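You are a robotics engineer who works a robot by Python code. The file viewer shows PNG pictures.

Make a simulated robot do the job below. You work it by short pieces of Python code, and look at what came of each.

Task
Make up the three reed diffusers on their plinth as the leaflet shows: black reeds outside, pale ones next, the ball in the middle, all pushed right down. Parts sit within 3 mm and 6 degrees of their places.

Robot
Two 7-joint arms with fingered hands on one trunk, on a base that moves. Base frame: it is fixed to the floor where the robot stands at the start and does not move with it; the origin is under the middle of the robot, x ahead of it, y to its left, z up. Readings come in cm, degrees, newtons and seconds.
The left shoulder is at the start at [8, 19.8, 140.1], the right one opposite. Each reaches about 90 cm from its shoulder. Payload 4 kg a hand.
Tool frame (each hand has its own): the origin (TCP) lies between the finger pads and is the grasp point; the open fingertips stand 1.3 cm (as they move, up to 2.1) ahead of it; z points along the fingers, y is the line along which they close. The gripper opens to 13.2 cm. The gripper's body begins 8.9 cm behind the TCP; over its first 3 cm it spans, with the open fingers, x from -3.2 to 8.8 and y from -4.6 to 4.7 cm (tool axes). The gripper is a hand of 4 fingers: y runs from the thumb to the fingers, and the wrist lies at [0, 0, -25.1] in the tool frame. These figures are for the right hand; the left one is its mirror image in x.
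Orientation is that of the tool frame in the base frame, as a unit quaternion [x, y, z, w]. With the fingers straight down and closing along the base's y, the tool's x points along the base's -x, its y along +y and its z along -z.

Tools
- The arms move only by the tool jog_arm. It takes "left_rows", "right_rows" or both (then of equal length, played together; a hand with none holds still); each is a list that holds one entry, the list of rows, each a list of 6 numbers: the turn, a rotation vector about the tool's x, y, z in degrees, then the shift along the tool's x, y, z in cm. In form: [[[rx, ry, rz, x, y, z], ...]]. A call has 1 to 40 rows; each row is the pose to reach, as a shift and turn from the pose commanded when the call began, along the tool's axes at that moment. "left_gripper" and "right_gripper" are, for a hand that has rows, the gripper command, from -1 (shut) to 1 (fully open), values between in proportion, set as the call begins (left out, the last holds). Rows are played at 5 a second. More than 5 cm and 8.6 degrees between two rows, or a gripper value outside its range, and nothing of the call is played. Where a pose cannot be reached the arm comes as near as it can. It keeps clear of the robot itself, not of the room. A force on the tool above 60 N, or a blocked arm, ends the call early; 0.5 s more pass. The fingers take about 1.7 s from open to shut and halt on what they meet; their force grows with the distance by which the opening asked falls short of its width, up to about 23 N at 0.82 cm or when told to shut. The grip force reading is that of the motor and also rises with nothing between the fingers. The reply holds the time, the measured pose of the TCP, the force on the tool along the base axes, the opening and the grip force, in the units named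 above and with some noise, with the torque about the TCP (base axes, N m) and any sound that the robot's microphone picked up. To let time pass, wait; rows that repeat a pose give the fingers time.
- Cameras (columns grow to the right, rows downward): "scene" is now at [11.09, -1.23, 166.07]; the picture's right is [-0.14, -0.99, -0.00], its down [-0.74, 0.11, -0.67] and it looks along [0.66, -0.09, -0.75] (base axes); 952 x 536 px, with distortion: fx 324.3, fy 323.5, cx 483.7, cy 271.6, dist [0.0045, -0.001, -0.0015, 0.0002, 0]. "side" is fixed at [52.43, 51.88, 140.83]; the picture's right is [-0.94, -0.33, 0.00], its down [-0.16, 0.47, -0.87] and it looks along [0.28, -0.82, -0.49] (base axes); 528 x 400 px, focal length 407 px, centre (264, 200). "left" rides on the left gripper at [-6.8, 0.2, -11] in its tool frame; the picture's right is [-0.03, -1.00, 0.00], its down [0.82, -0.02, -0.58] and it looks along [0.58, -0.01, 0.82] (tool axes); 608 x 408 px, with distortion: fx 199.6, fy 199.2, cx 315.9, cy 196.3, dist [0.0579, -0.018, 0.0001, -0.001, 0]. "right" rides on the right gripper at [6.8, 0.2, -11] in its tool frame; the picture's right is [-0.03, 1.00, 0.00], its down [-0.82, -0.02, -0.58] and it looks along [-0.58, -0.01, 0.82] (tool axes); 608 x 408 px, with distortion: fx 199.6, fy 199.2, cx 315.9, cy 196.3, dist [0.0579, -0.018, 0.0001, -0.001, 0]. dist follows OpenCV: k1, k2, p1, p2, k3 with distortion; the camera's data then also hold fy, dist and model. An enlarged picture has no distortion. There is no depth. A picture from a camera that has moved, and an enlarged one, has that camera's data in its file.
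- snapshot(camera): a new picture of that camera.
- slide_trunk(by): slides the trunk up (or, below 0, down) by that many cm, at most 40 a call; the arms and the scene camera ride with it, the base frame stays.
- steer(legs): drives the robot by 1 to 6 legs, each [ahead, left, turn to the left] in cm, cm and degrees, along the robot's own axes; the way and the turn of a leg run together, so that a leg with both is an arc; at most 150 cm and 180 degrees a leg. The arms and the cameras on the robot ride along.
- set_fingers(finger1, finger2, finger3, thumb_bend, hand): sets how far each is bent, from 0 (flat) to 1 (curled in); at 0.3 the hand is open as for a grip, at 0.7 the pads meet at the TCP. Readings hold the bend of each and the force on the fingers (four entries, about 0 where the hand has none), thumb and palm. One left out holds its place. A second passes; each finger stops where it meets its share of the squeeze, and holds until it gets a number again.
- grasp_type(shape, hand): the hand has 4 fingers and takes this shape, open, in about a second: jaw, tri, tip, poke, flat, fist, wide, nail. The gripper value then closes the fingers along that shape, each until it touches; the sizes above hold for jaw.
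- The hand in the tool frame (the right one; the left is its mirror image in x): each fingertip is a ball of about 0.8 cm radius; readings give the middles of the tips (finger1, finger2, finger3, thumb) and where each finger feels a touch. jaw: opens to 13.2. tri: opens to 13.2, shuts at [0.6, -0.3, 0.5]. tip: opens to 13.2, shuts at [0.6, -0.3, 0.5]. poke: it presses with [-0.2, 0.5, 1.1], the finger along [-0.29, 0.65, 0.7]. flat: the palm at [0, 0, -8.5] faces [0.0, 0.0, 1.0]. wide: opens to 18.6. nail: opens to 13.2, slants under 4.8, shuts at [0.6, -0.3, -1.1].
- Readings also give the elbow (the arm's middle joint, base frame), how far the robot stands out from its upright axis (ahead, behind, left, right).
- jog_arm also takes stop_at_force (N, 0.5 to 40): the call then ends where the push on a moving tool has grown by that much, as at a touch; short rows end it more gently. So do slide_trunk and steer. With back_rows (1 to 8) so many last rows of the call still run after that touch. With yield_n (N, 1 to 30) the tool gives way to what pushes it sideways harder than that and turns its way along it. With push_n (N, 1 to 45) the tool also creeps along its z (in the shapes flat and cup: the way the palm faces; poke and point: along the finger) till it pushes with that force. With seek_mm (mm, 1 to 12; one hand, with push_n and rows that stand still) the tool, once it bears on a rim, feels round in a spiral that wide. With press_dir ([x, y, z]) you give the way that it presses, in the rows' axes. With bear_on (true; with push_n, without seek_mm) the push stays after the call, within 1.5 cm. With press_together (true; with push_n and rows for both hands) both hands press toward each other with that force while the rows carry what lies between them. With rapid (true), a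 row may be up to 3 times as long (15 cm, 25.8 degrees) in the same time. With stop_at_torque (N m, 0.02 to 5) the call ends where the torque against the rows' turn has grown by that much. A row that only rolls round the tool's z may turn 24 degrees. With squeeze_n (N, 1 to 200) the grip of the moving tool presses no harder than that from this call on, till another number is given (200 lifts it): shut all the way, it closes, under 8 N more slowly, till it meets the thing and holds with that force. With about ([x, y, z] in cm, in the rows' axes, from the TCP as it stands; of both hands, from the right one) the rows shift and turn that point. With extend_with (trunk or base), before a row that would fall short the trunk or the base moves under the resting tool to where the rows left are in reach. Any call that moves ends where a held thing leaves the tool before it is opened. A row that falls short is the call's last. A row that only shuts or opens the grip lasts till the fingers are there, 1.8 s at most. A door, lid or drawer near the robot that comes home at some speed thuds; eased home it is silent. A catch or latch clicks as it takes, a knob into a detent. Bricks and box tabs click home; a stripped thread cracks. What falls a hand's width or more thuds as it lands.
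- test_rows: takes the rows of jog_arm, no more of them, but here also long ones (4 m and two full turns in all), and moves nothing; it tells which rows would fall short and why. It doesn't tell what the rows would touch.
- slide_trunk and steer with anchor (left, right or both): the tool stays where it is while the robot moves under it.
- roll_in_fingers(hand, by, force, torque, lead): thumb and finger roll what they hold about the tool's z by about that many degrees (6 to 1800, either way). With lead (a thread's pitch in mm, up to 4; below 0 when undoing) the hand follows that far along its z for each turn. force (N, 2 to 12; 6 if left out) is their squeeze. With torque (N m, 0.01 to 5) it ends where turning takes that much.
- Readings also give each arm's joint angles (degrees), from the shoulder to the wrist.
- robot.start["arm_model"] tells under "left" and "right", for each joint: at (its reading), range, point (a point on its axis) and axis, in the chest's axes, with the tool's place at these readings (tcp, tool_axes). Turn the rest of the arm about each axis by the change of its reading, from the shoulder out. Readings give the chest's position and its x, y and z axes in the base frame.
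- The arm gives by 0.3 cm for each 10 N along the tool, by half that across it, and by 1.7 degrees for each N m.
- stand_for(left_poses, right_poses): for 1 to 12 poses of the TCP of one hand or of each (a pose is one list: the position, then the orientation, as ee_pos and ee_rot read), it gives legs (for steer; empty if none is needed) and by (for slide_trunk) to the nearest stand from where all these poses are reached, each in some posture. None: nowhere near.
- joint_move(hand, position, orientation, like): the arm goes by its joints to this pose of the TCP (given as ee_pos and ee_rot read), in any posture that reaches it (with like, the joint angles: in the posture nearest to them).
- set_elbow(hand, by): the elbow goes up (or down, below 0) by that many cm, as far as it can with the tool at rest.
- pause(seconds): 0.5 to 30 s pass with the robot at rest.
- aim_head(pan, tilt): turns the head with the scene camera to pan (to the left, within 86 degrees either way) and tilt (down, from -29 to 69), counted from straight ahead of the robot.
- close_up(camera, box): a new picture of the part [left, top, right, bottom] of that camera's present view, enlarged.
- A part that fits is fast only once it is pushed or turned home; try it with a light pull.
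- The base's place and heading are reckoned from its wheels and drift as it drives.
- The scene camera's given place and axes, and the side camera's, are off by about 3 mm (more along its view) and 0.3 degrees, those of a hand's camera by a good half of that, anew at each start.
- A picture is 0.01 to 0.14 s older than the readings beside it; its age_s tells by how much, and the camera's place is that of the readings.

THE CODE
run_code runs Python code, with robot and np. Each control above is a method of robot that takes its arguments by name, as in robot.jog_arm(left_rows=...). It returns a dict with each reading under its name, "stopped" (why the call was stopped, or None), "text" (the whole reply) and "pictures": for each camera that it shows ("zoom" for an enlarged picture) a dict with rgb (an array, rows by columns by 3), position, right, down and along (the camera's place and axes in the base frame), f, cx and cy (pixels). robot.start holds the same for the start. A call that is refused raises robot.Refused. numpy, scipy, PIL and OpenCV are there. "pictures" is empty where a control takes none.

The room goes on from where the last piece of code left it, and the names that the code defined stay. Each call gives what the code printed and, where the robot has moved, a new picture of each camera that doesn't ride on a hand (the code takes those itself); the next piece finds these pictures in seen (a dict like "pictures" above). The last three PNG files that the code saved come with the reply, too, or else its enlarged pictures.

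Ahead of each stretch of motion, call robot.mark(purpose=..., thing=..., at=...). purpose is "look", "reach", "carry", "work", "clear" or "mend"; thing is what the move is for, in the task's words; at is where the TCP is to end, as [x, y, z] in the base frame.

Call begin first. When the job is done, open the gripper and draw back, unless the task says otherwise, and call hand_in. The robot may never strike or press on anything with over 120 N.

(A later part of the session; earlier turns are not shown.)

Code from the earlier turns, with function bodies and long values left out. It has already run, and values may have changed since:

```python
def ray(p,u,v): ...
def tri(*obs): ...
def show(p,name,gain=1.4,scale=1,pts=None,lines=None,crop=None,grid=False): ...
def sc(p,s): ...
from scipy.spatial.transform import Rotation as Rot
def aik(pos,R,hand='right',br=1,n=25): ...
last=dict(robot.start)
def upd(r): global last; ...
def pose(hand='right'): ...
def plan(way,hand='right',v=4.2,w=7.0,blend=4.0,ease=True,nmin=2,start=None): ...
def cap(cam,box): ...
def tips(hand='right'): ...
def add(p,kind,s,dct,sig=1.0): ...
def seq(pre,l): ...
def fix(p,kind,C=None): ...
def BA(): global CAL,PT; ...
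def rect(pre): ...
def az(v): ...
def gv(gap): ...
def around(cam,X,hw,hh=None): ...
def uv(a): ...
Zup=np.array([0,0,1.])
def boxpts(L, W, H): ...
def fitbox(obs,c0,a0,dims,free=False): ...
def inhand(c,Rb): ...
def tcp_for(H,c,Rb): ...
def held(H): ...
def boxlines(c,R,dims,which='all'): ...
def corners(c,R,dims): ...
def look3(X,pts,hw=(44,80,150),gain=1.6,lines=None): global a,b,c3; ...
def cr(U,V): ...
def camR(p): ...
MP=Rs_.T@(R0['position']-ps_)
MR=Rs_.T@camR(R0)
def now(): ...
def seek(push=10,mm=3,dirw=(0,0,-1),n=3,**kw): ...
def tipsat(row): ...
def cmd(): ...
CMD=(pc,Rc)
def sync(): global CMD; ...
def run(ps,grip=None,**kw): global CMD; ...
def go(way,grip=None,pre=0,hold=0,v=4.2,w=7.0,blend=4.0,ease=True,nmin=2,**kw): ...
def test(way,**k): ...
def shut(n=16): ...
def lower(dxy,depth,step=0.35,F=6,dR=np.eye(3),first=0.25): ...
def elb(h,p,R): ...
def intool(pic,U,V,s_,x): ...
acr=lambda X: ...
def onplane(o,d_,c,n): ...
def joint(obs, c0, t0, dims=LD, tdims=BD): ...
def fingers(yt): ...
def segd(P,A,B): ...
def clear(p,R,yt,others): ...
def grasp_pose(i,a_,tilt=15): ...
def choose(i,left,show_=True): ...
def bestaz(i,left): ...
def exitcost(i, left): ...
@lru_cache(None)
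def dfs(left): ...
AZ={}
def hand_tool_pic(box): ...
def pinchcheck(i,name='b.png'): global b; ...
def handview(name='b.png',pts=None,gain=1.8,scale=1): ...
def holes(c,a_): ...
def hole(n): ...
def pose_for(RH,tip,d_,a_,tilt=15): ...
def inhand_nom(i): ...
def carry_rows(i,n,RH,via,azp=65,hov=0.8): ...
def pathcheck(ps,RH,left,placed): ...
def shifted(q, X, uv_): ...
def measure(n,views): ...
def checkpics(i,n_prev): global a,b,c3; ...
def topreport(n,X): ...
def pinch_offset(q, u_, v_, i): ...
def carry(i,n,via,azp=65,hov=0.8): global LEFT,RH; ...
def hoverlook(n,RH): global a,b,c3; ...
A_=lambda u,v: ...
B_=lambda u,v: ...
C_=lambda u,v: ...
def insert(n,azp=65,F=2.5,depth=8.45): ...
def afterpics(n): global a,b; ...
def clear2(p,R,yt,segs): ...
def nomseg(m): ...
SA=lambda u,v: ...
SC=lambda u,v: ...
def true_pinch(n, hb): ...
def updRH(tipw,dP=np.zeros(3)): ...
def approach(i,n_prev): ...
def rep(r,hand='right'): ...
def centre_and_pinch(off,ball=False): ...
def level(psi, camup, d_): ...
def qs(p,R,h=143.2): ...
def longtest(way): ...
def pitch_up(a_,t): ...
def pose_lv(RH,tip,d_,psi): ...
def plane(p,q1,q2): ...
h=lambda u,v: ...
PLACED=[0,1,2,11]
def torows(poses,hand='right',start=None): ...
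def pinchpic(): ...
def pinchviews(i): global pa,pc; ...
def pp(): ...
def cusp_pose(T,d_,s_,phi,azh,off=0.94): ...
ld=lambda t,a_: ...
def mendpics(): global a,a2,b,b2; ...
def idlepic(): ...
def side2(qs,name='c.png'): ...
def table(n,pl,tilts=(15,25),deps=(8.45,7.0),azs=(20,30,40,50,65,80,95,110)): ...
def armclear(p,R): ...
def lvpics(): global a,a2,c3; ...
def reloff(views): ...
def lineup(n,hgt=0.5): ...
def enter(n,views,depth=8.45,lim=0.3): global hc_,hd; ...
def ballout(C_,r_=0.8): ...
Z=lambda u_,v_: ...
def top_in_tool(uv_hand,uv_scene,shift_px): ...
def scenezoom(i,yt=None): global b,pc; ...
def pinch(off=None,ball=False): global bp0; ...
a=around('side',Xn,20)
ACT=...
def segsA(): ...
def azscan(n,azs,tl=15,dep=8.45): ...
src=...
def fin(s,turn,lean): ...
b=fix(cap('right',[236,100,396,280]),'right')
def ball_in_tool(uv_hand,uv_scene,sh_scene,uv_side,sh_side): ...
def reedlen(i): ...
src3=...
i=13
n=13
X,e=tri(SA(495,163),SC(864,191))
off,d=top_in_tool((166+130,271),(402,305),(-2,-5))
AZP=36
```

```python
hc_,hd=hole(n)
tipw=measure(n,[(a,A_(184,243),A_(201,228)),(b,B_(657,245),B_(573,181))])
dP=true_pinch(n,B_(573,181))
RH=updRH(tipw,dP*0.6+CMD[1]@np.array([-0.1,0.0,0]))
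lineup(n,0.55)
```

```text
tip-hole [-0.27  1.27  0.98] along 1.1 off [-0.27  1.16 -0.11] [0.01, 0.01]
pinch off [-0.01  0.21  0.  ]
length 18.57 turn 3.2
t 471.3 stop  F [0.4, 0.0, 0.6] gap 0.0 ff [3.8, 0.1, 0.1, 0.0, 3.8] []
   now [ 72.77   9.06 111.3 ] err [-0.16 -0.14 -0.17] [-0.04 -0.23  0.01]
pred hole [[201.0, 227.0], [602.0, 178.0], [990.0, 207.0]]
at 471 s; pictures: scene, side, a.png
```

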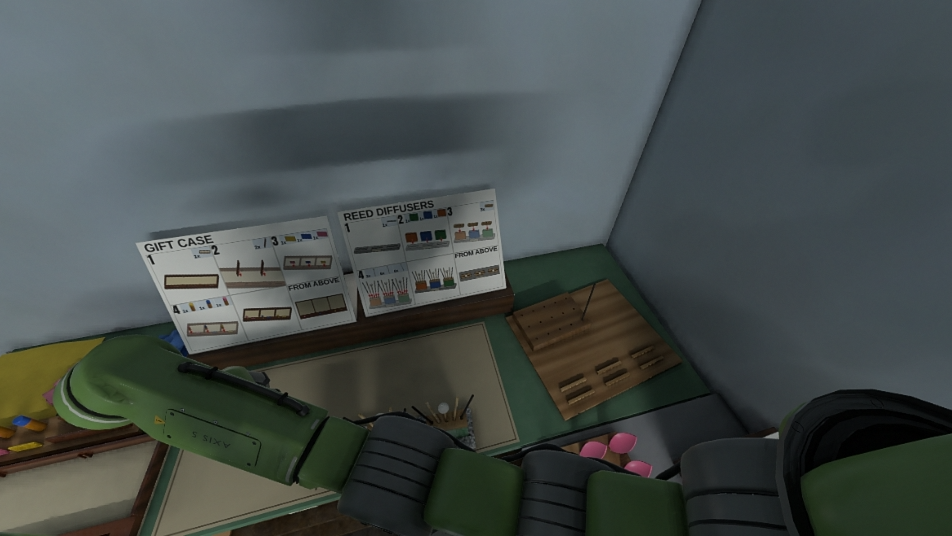

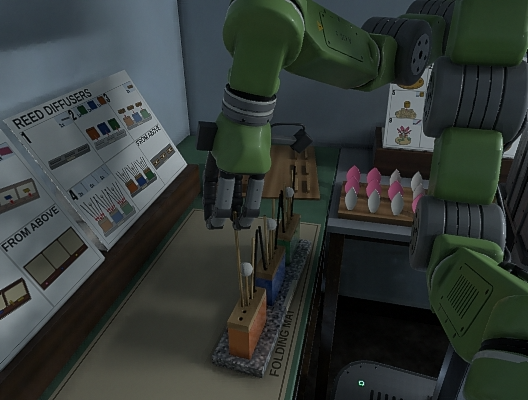

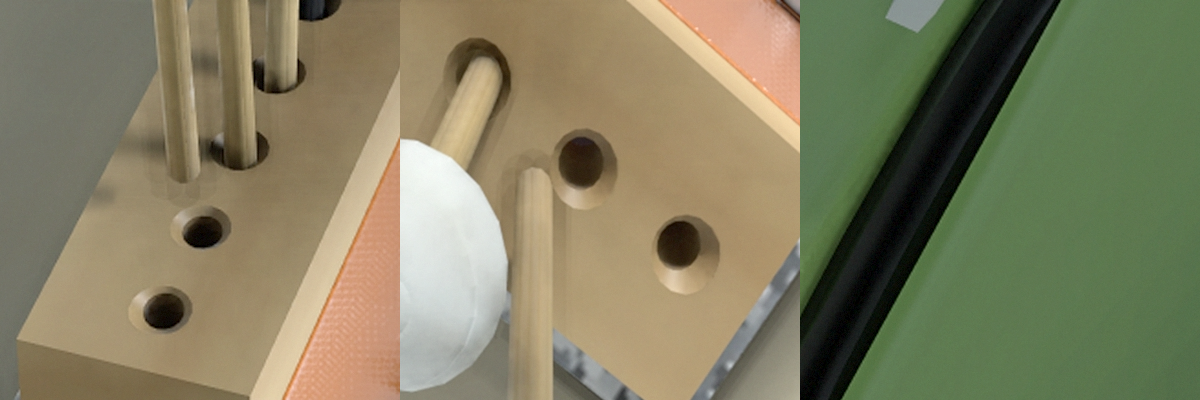

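```python
hh,off=reloff([(a,A_(184,175),A_(201,228)),(b,B_(535,185),B_(584,169))])
p,R=CMD;tipw=hc_+hd*hh+off
dP=true_pinch(n,B_(584,169))
RH=updRH(tipw,dP*0.6+CMD[1]@np.array([-0.1,0.0,0]))
p1=p-off+hd*(0.5-hh)
run([((p+p1)/2+hd*0.05,R),(p1,R)]);RHt=RH
hoverlook(n,RH);pp()
```

```text
height 0.48 off [ 0.43 -0.49  0.05] [0.01, 0.01]
pinch off [-0.07  0.24  0.  ]
length 18.66 turn 2.1
t 472.0 stop  F [0.0, -1.2, 0.8] gap 0.0 ff [3.8, 0.1, 0.1, 0.0, 3.8] []
   now [ 72.4    9.61 111.41] err [-0.11 -0.08 -0.03] [ 0.03 -0.31 -0.03]
pred hole [[201.0, 227.0], [598.0, 180.0], [991.0, 207.0]]
[[1.73, 0.29, 0.6], None, None, [1.7, -0.19, 0.59]]
at 472 s; pictures: scene, side, a.png, b.png
```

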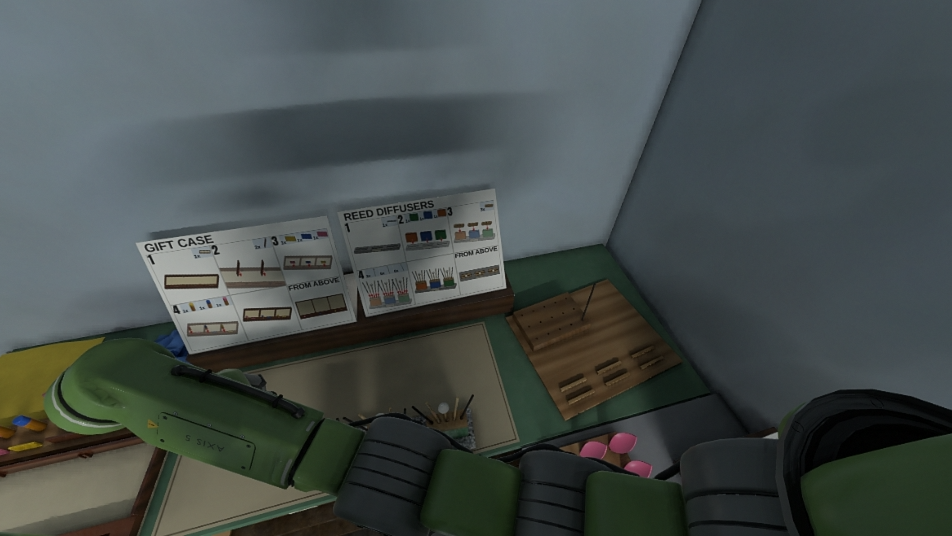

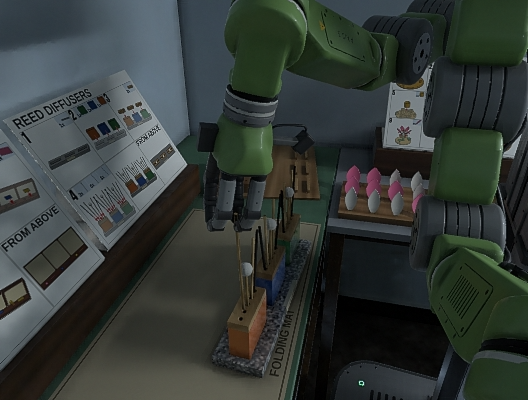

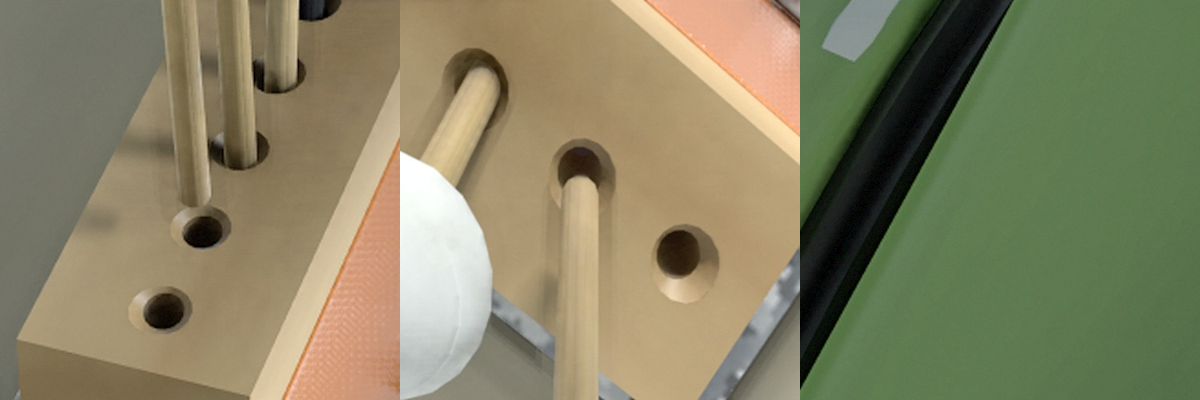

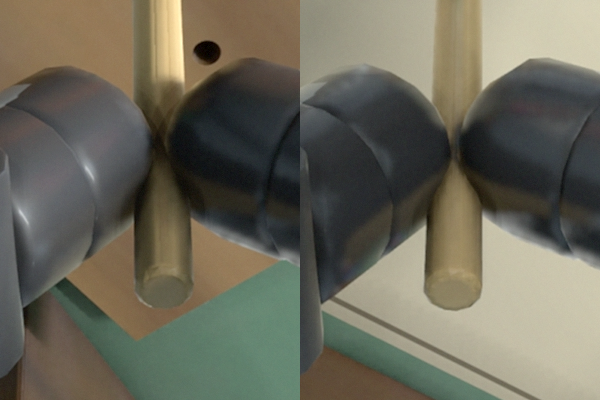

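```python
def enter2(n,views,depth=8.38,lim=0.25):
    global hc_,hd
    hc_,hd=hole(n);hh,off=reloff(views);assert np.linalg.norm(off)<lim and hh>0.1
    p0,R0=CMD;s_end=hh+depth;rv=np.cross(R0@RH[1],hd);print('turn',np.degrees(np.linalg.norm(rv)))
    ss=[max(0,hh-0.4),hh-0.1,hh+0.3,hh+0.7]+list(np.linspace(hh+1.2,s_end-0.3,15))+[s_end];ps=[]
    for s in ss:
        Q=Rot.from_rotvec(rv*float(np.clip((s-hh-0.7)/4,0,1))).as_matrix();ps.append((hc_+Q@(p0-off-hd*s-hc_),Q@R0))
    r=run(ps,stop_at_force=2.5)
    print(r.get('right_touch'));afterpics(n);pp()
enter2(n,[(a,A_(195,199),A_(201,228)),(b,B_(580,193),B_(583,179))])
```

```text
height 0.62 off [ 0.03 -0.01  0.  ] [0.03, 0.03]
turn 2.1128140863654084
t 476.3 stop  F [0.6, 0.7, 0.7] gap 0.0 ff [3.8, 0.0, 0.1, 0.0, 3.9] []
   now [ 72.61   8.73 102.46] err [-0.16  0.19 -0.07] [-0.27 -0.16  0.13]
[[1.69, 0.34, 0.55], None, None, [1.66, -0.18, 0.59]]
[[1.69, 0.34, 0.55], None, None, [1.66, -0.18, 0.59]]
at 476 s; pictures: scene, side, a.png, b.png
```

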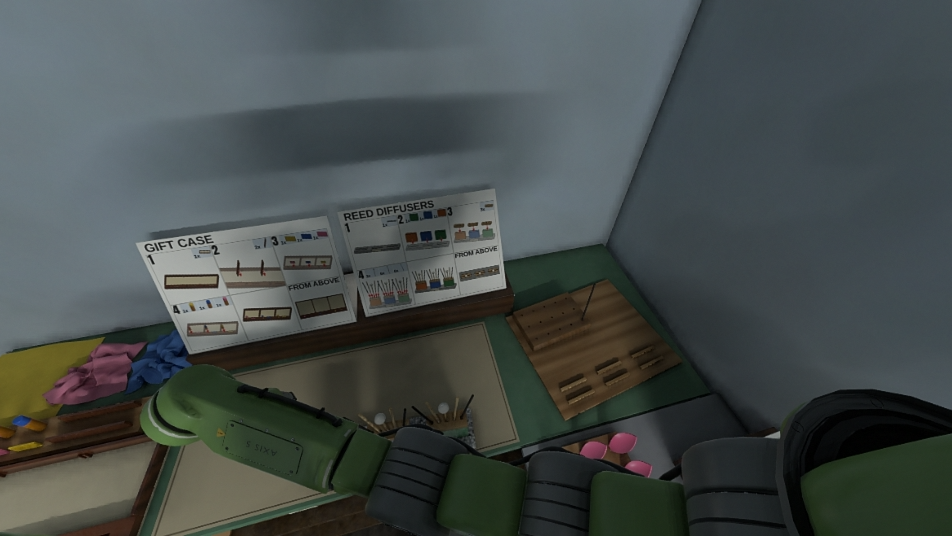

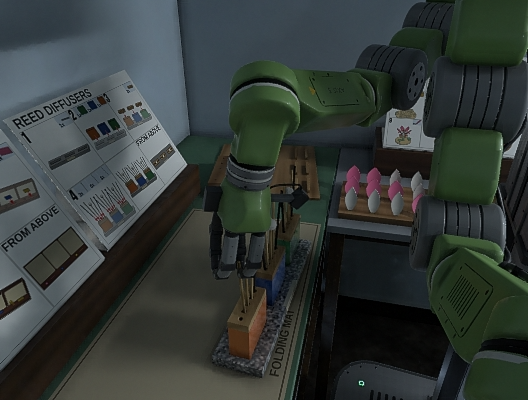

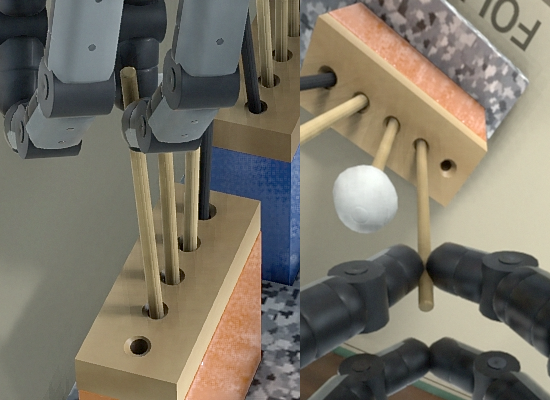

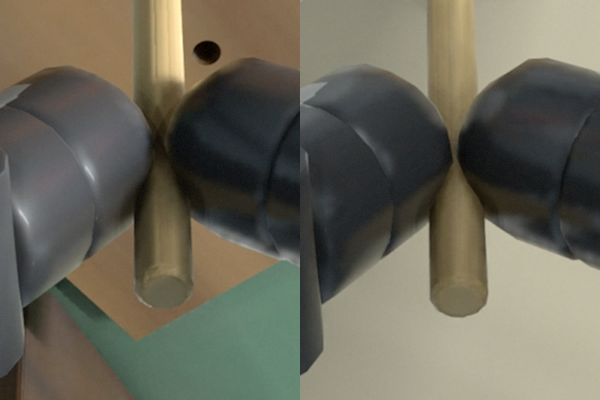

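```python
PLACED.append(13)
i=14;n=14;AZ[14]=62
approach(i,13)
checkpics(i,13);scenezoom(i)
```

```text
rows 26 clear 9 0.9 every row is in reach
t 477.7 stop  F [-1.0, 0.2, -0.6] gap 2.08 ff [0.0, 0.0, 0.0, 0.1, 0.0] []
   now [ 72.73   8.57 102.53] err [-0.03  0.03  0.01] [-0.2  -0.13 -0.02]
t 484.0 stop  F [-0.1, 0.0, -0.3] gap 2.08 ff [0.1, 0.0, 0.1, 0.0, 0.1] []
   now [ 98.42 -62.28 102.2 ] err [-0.06 -0.04  0.05] [-0.09 -0.14 -0.01]
at 484 s; pictures: scene, side, a.png, c.png
```

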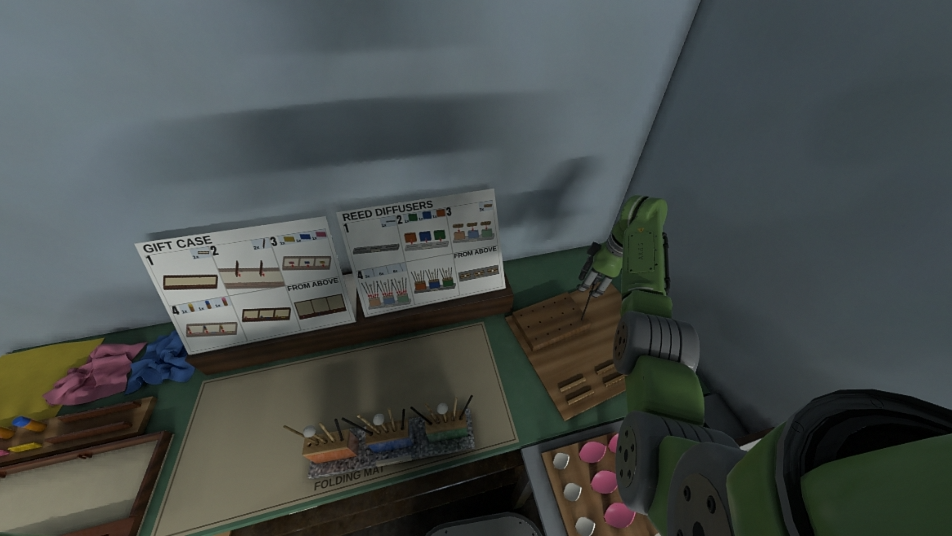

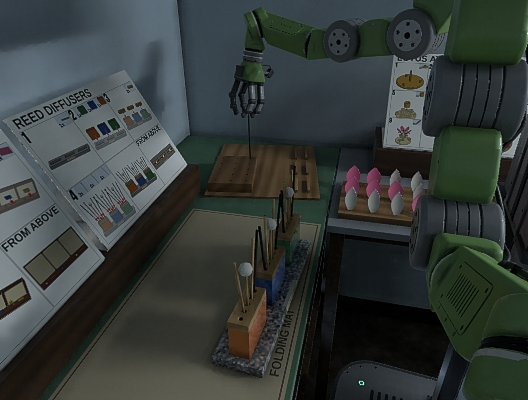

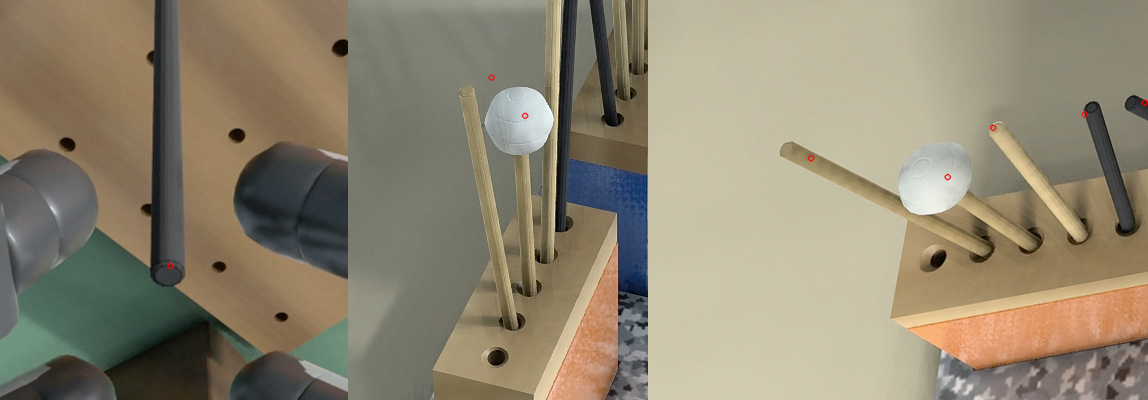

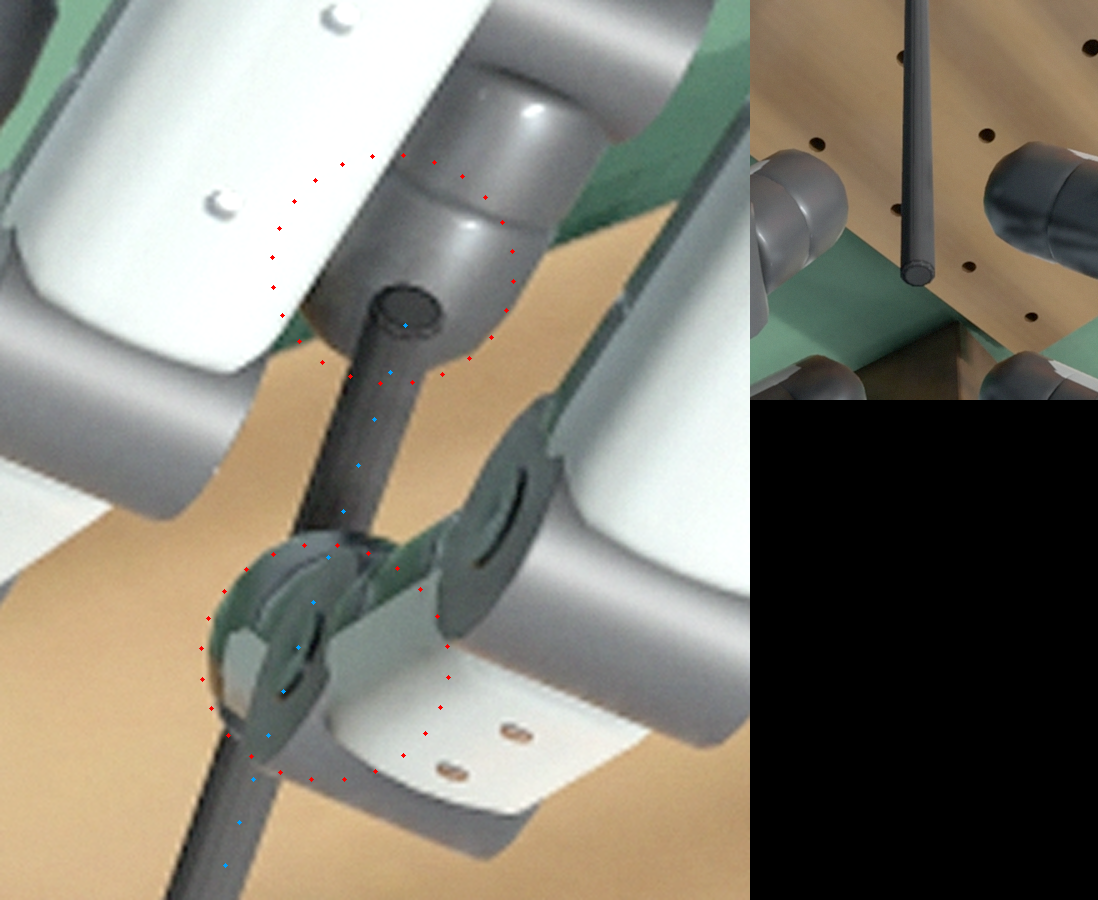

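```python
X,e=tri(SA(467,92),SC(788,149));topreport(13,X);ACT[13]=X
off,d=top_in_tool((168+130,273),(407,310),(10,-12));assert abs(off[0])<0.12
azscan(14,(55,65,72,80))
p,R=CMD;p1=p+R@np.array([off[0],0,off[2]])
r=run([(p1,R)]*5,grip=gv(0.08),squeeze_n=4);ff=last['right_finger forces']
if min(ff[0],ff[4])<2: r=run([CMD]*2);ff=last['right_finger forces']
print(r.get('right_touch'),r['right_fingertips']);bp0=pinchpic();assert min(ff[0],ff[4])>2
AZP=70
carry(i,n,[(93,-52,64),(84,-8,68)],azp=AZP,hov=1.2);pp()
```

```text
13 top [ 72.15   8.39 102.96] out 11.54 lean fan 9.7 (nom 5.5 ) lean out 2.3 dev 4.7
dep 1.45 off [-0.06 -0.07  0.01] [0.01, 0.01]
{55: [-0.09, 0.2], 65: [0.21, 0.53], 72: [0.42, 0.75], 80: [0.65, 1.0]}
t 485.8 stop  F [0.5, -0.3, 0.4] gap 0.07 ff [3.8, 0.1, 0.1, 0.0, 3.9] []
   now [ 98.47 -62.18 102.2 ] err [-0.04  0.    0.05] [ 0.01 -0.11 -0.03]
[[1.82, 0.28, 0.5], None, None, [1.77, -0.21, 0.51]] [[1.82, 0.85, 0.46], [-1.83, 0.73, 0.48], [-1.76, -0.62, 0.5], [1.85, -0.81, 0.54]]
rows 27 rack 9 placed 1.2 hand 9 every row is in reach
t 492.4 stop  F [0.8, 0.2, -0.2] gap 0.04 ff [4.0, 0.0, 0.0, 0.0, 4.0] []
   now [ 72.03  13.72 111.63] err [-0.14  0.08  0.03] [ 0.16 -0.14  0.08]
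pred hole [[204.0, 232.0], [601.0, 179.0], [1000.0, 206.0]]
[[1.89, 0.31, 0.48], None, None, [1.86, -0.18, 0.49]]
at 492 s; pictures: scene, side, a.png, b.png
```

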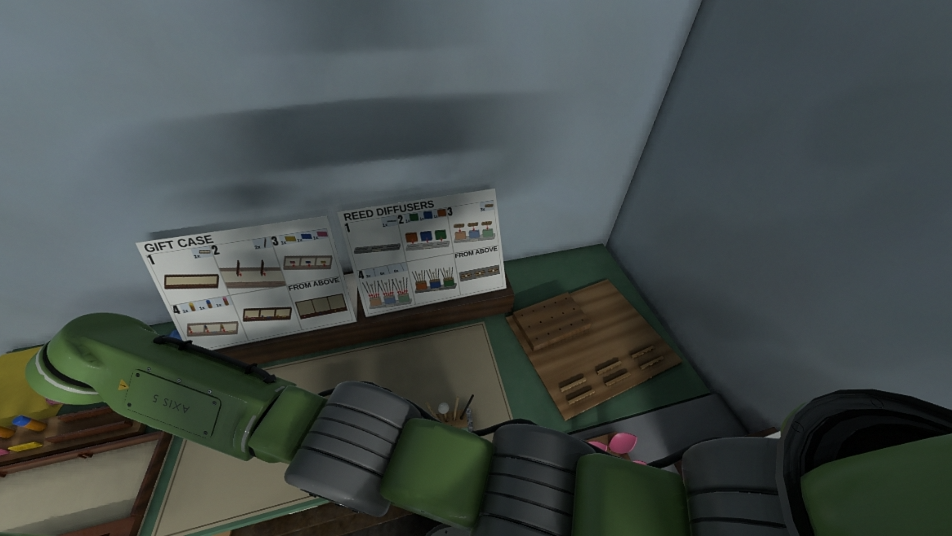

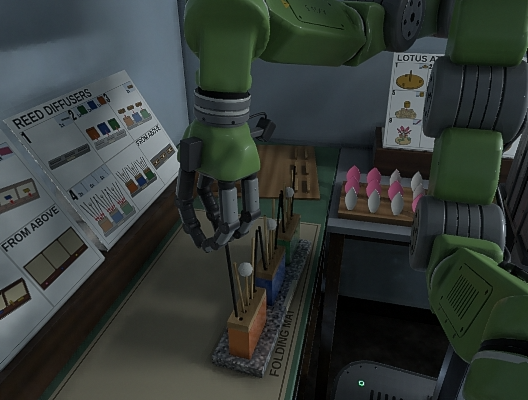

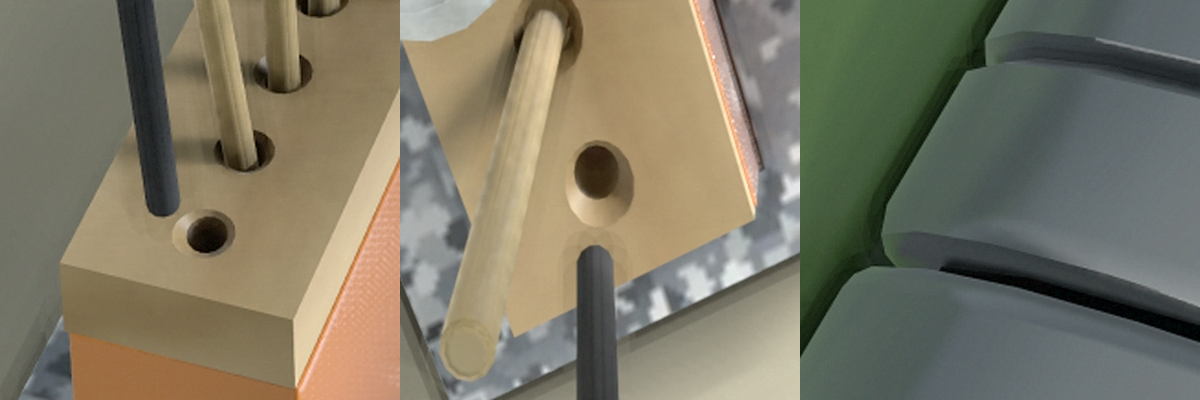

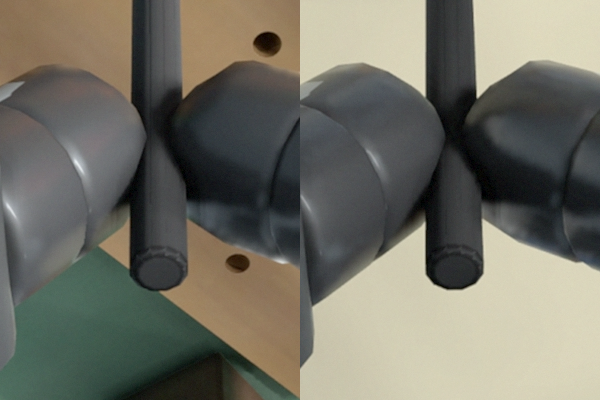

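```python
hc_,hd=hole(n)
tipw=measure(n,[(a,A_(162,207),A_(204,232)),(b,B_(595,262),B_(600,184))])
dP=true_pinch(n,B_(600,184))
RH=updRH(tipw,dP*0.7+CMD[1]@np.array([0,0.05,0]))
AZP=74;lineup(n,0.5)
```

```text
tip-hole [0.29 0.73 1.1 ] along 1.22 off [ 0.3   0.49 -0.09] [0.03, 0.03]
pinch off [-0.07  0.24  0.  ]
length 18.52 turn 1.6
t 493.7 stop  F [0.1, -0.5, 0.1] gap 0.0 ff [3.7, 0.1, 0.0, 0.0, 3.8] []
   now [ 72.06  13.37 110.98] err [-0.14 -0.01  0.08] [-0.04 -0.23  0.01]
pred hole [[204.0, 232.0], [600.0, 178.0], [1000.0, 206.0]]
at 494 s; pictures: scene, side, a.png
```

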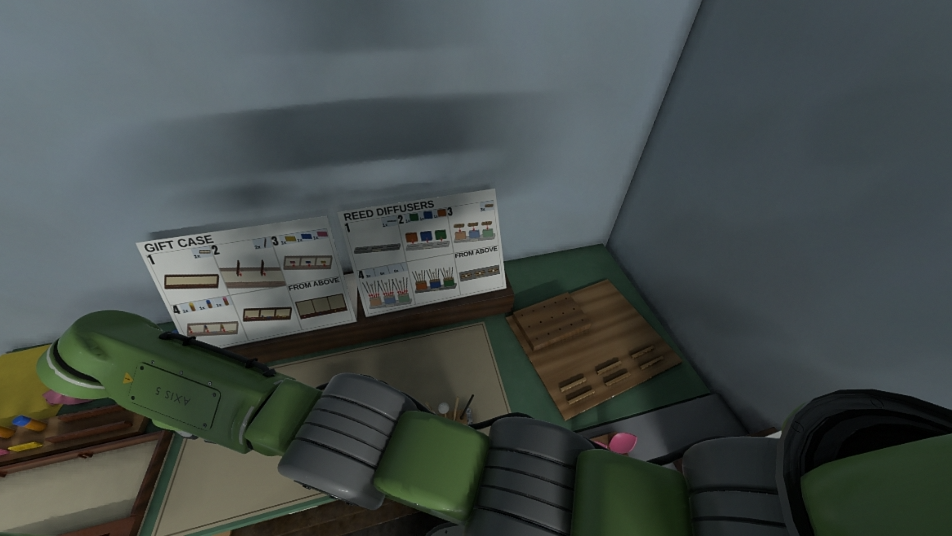

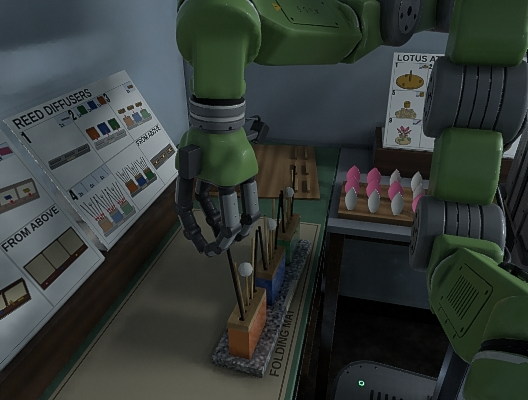

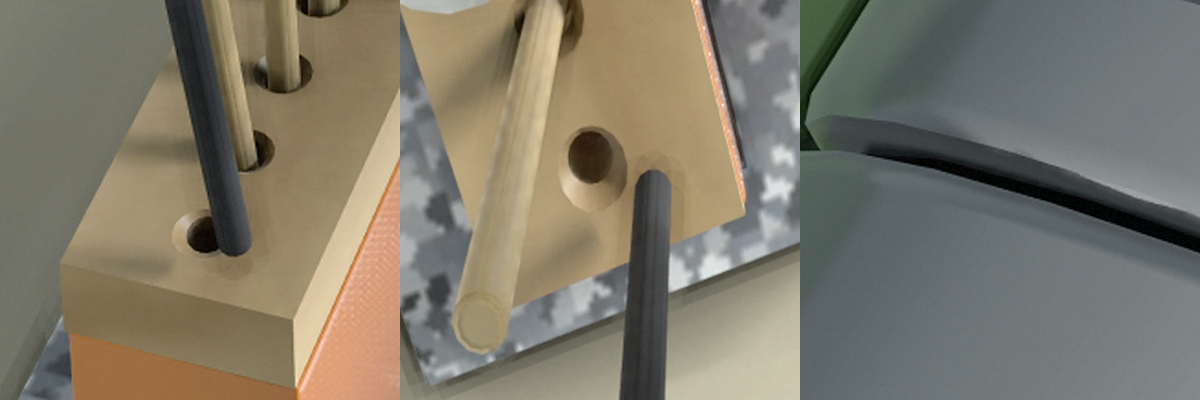

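```python
hh,off=reloff([(a,A_(234,246),A_(204,232)),(b,B_(653,187),B_(592,169))])
p,R=CMD;tipw=hc_+hd*hh+off
dP=true_pinch(n,B_(592,169))
RH=updRH(tipw,dP*0.7+CMD[1]@np.array([0,0.05,0]))
p1=p-off+hd*(0.4-hh)
run([((p+p1)/2+hd*0.1,R),(p1,R)])
hoverlook(n,RH);pp()
```

```text
height 0.46 off [-0.71  0.35 -0.07] [0.05, 0.05]
pinch off [-0.15  0.37  0.  ]
length 18.6 turn 2.2
t 494.6 stop  F [0.0, -0.5, 0.0] gap 0.0 ff [3.7, 0.0, 0.0, 0.0, 3.7] []
   now [ 72.71  13.04 110.95] err [-0.2   0.02  0.04] [-0.15 -0.13 -0.15]
pred hole [[204.0, 232.0], [605.0, 180.0], [1000.0, 207.0]]
[[1.88, 0.17, 0.5], None, None, [1.93, -0.29, 0.52]]
at 495 s; pictures: scene, side, a.png, b.png
```

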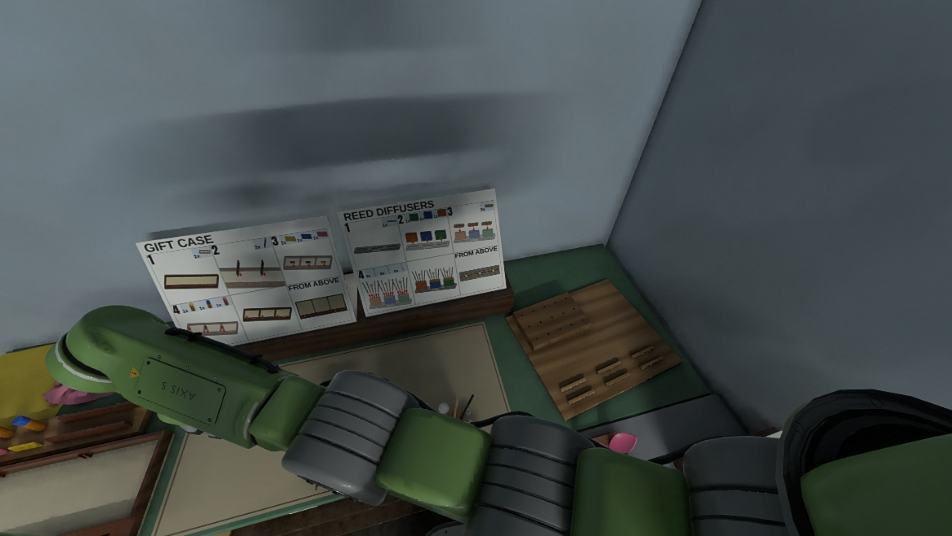

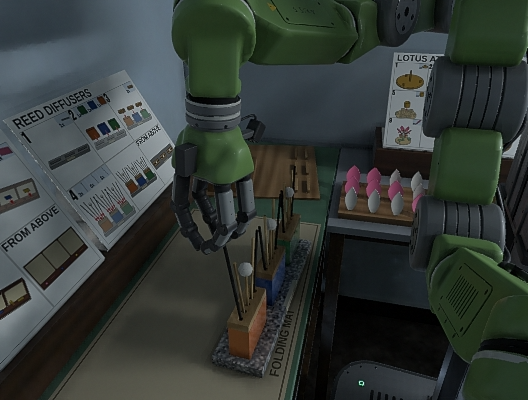

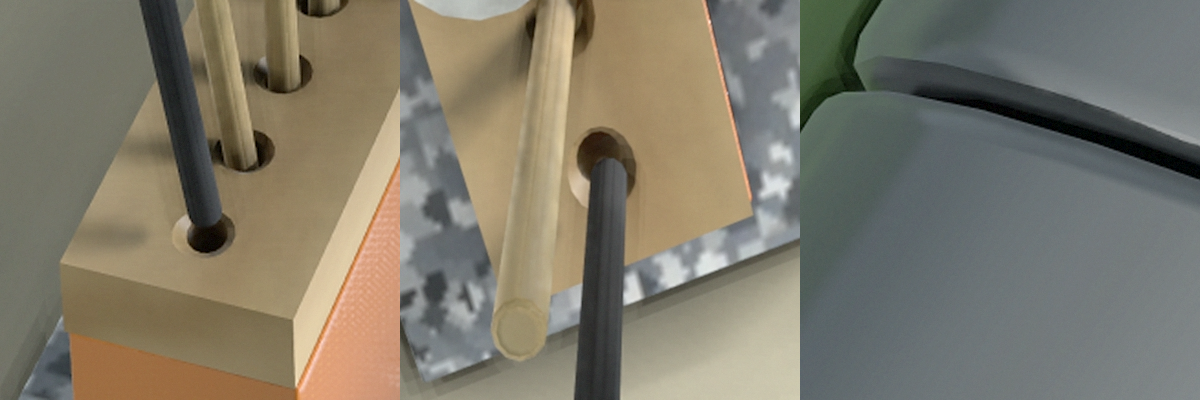

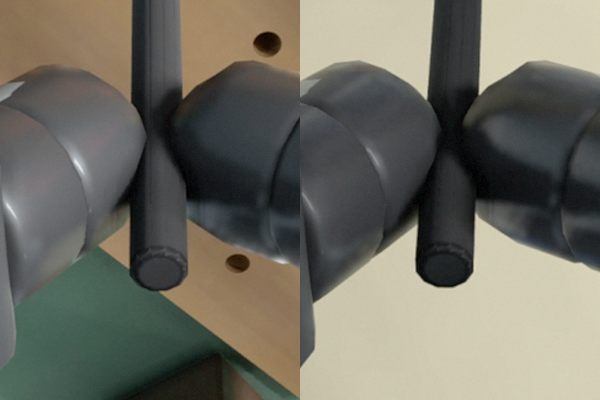

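```python
enter2(n,[(a,A_(205,216),A_(204,232)),(b,B_(609,175),B_(602,168))],depth=8.42)
a2=around('side',hc_+Zup*7,50);show(a2,'c.png',1.8,2,pts=[hole(m)[0]+hole(m)[1]*11.5 for m in (13,14)])
```

```text
height 0.44 off [-0.07 -0.   -0.  ] [0.01, 0.01]
turn 2.1893420873936527
t 499.1 stop  F [0.4, 0.4, 0.9] gap 0.0 ff [3.7, 0.1, 0.0, 0.0, 3.6] []
   now [ 72.47  11.54 102.17] err [-0.15  0.05 -0.04] [ 0.   -0.04 -0.04]
[[1.87, 0.3, 0.48], None, None, [1.79, -0.17, 0.51]]
[[1.87, 0.3, 0.48], None, None, [1.79, -0.17, 0.51]]
at 499 s; pictures: scene, side, a.png, b.png, c.png
```

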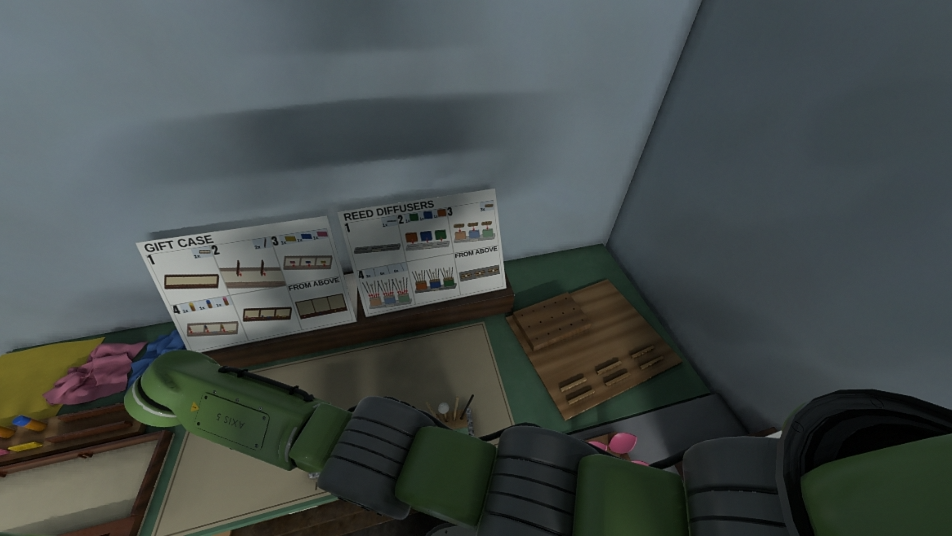

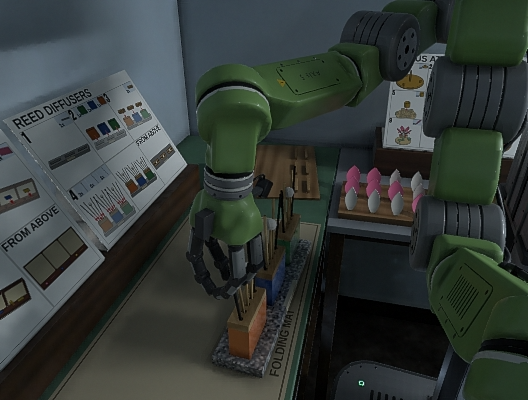

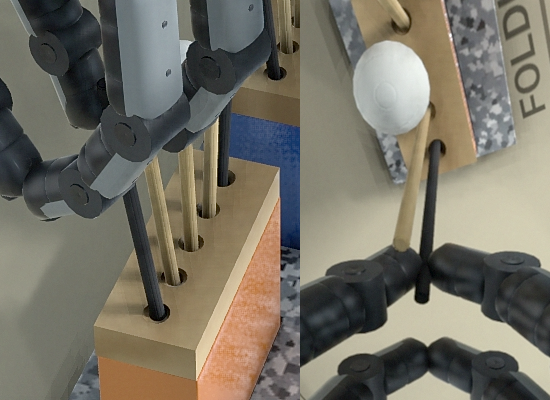

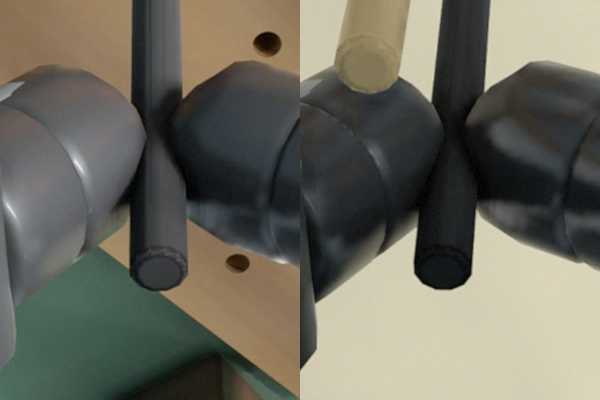

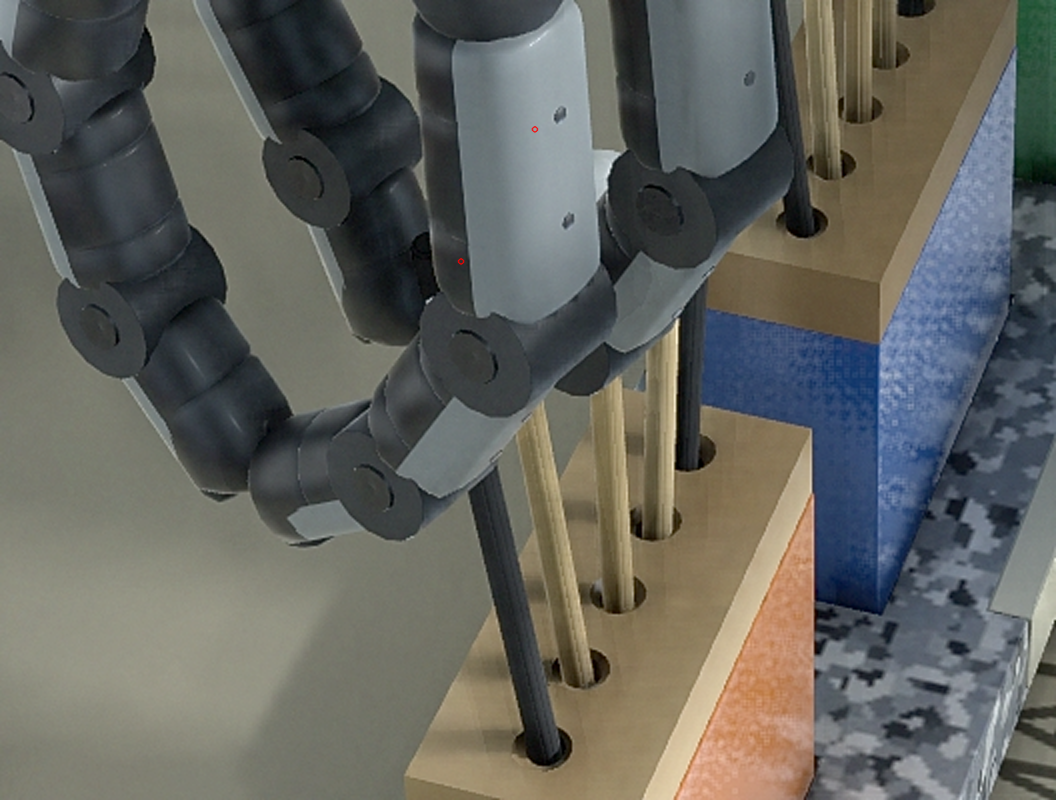

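```python
b=fix(cap('right',[246,40,386,190]),'right')
show(b,'b.png',1.8,2,pts=[hole(14)[0],hole(13)[0],ACT[13],hole(14)[0]+hole(14)[1]*11.5]);print(b['rgb'].shape)
```

```text
(410, 608, 3)
at 499 s; pictures: b.png
```

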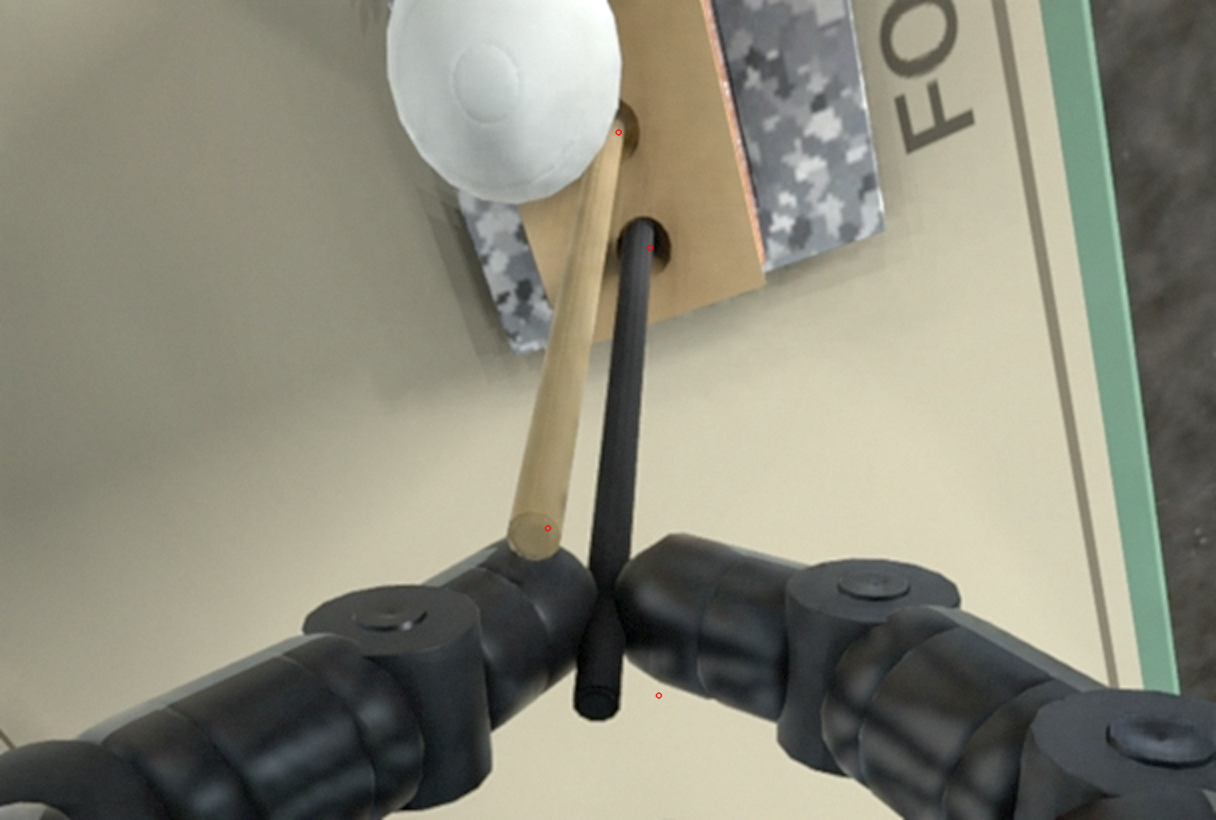

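```python
hc_,hd=hole(14)
qb=shifted(b,hc_,h(644,246))
T14,e=tri((qb,*h(597,702)),sc(a2,2)(422,252));topreport(14,T14);print(e)
o,dd=ray(qb,*h(534,536));T13=o+dd*(102.96-o[2])/dd[2];topreport(13,T13)
p,R=CMD;M=R@MR;dH=np.array(qb['position'])-(p+R@MP);print('hand offset',dH)
v=T14-hc_;rv=np.cross(v/np.linalg.norm(v),hole(14)[1]);piv=hc_-hd*0.9-dH
def rot(f): 
    Q=Rot.from_rotvec(rv*f).as_matrix();return piv+Q@(p-piv),Q@R
print(rot(1)[0]-p)
run([rot(0.5),rot(1.0)])
PLACED.append(14)
robot.mark(purpose='clear',thing='black reed in the orange lid',at=[round(float(x),1) for x in CMD[0]])
run([CMD]*2,grip=gv(2.0))
b=fix(cap('right',[246,40,386,190]),'right')
show(b,'b.png',1.8,2,pts=[hole(14)[0],hole(13)[0],ACT[13],hole(14)[0]+hole(14)[1]*11.5])
```

```text
14 top [ 72.21  10.36 102.87] out 11.49 lean fan 10.9 (nom 11 ) lean out 2.8 dev 2.8
[0.02, 0.02]
13 top [ 72.21   8.48 102.96] out 11.55 lean fan 10.1 (nom 5.5 ) lean out 2.6 dev 5.3
hand offset [-0.14  0.34 -0.06]
[-0.59  0.02  0.02]
t 500.0 stop  F [0.0, 0.7, 0.1] gap 0.0 ff [3.4, 0.0, 0.0, 0.0, 3.5] []
   now [ 71.96  11.42 102.19] err [-0.08 -0.08 -0.03] [-0.19 -0.12 -0.2 ]
t 501.6 stop  F [0.3, 0.5, -0.3] gap 1.89 ff [0.0, 0.0, 0.1, 0.0, 0.0] []
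   now [ 71.95  11.42 102.19] err [-0.09 -0.09 -0.04] [-0.2  -0.08 -0.2 ]
at 502 s; pictures: scene, side, b.png
```

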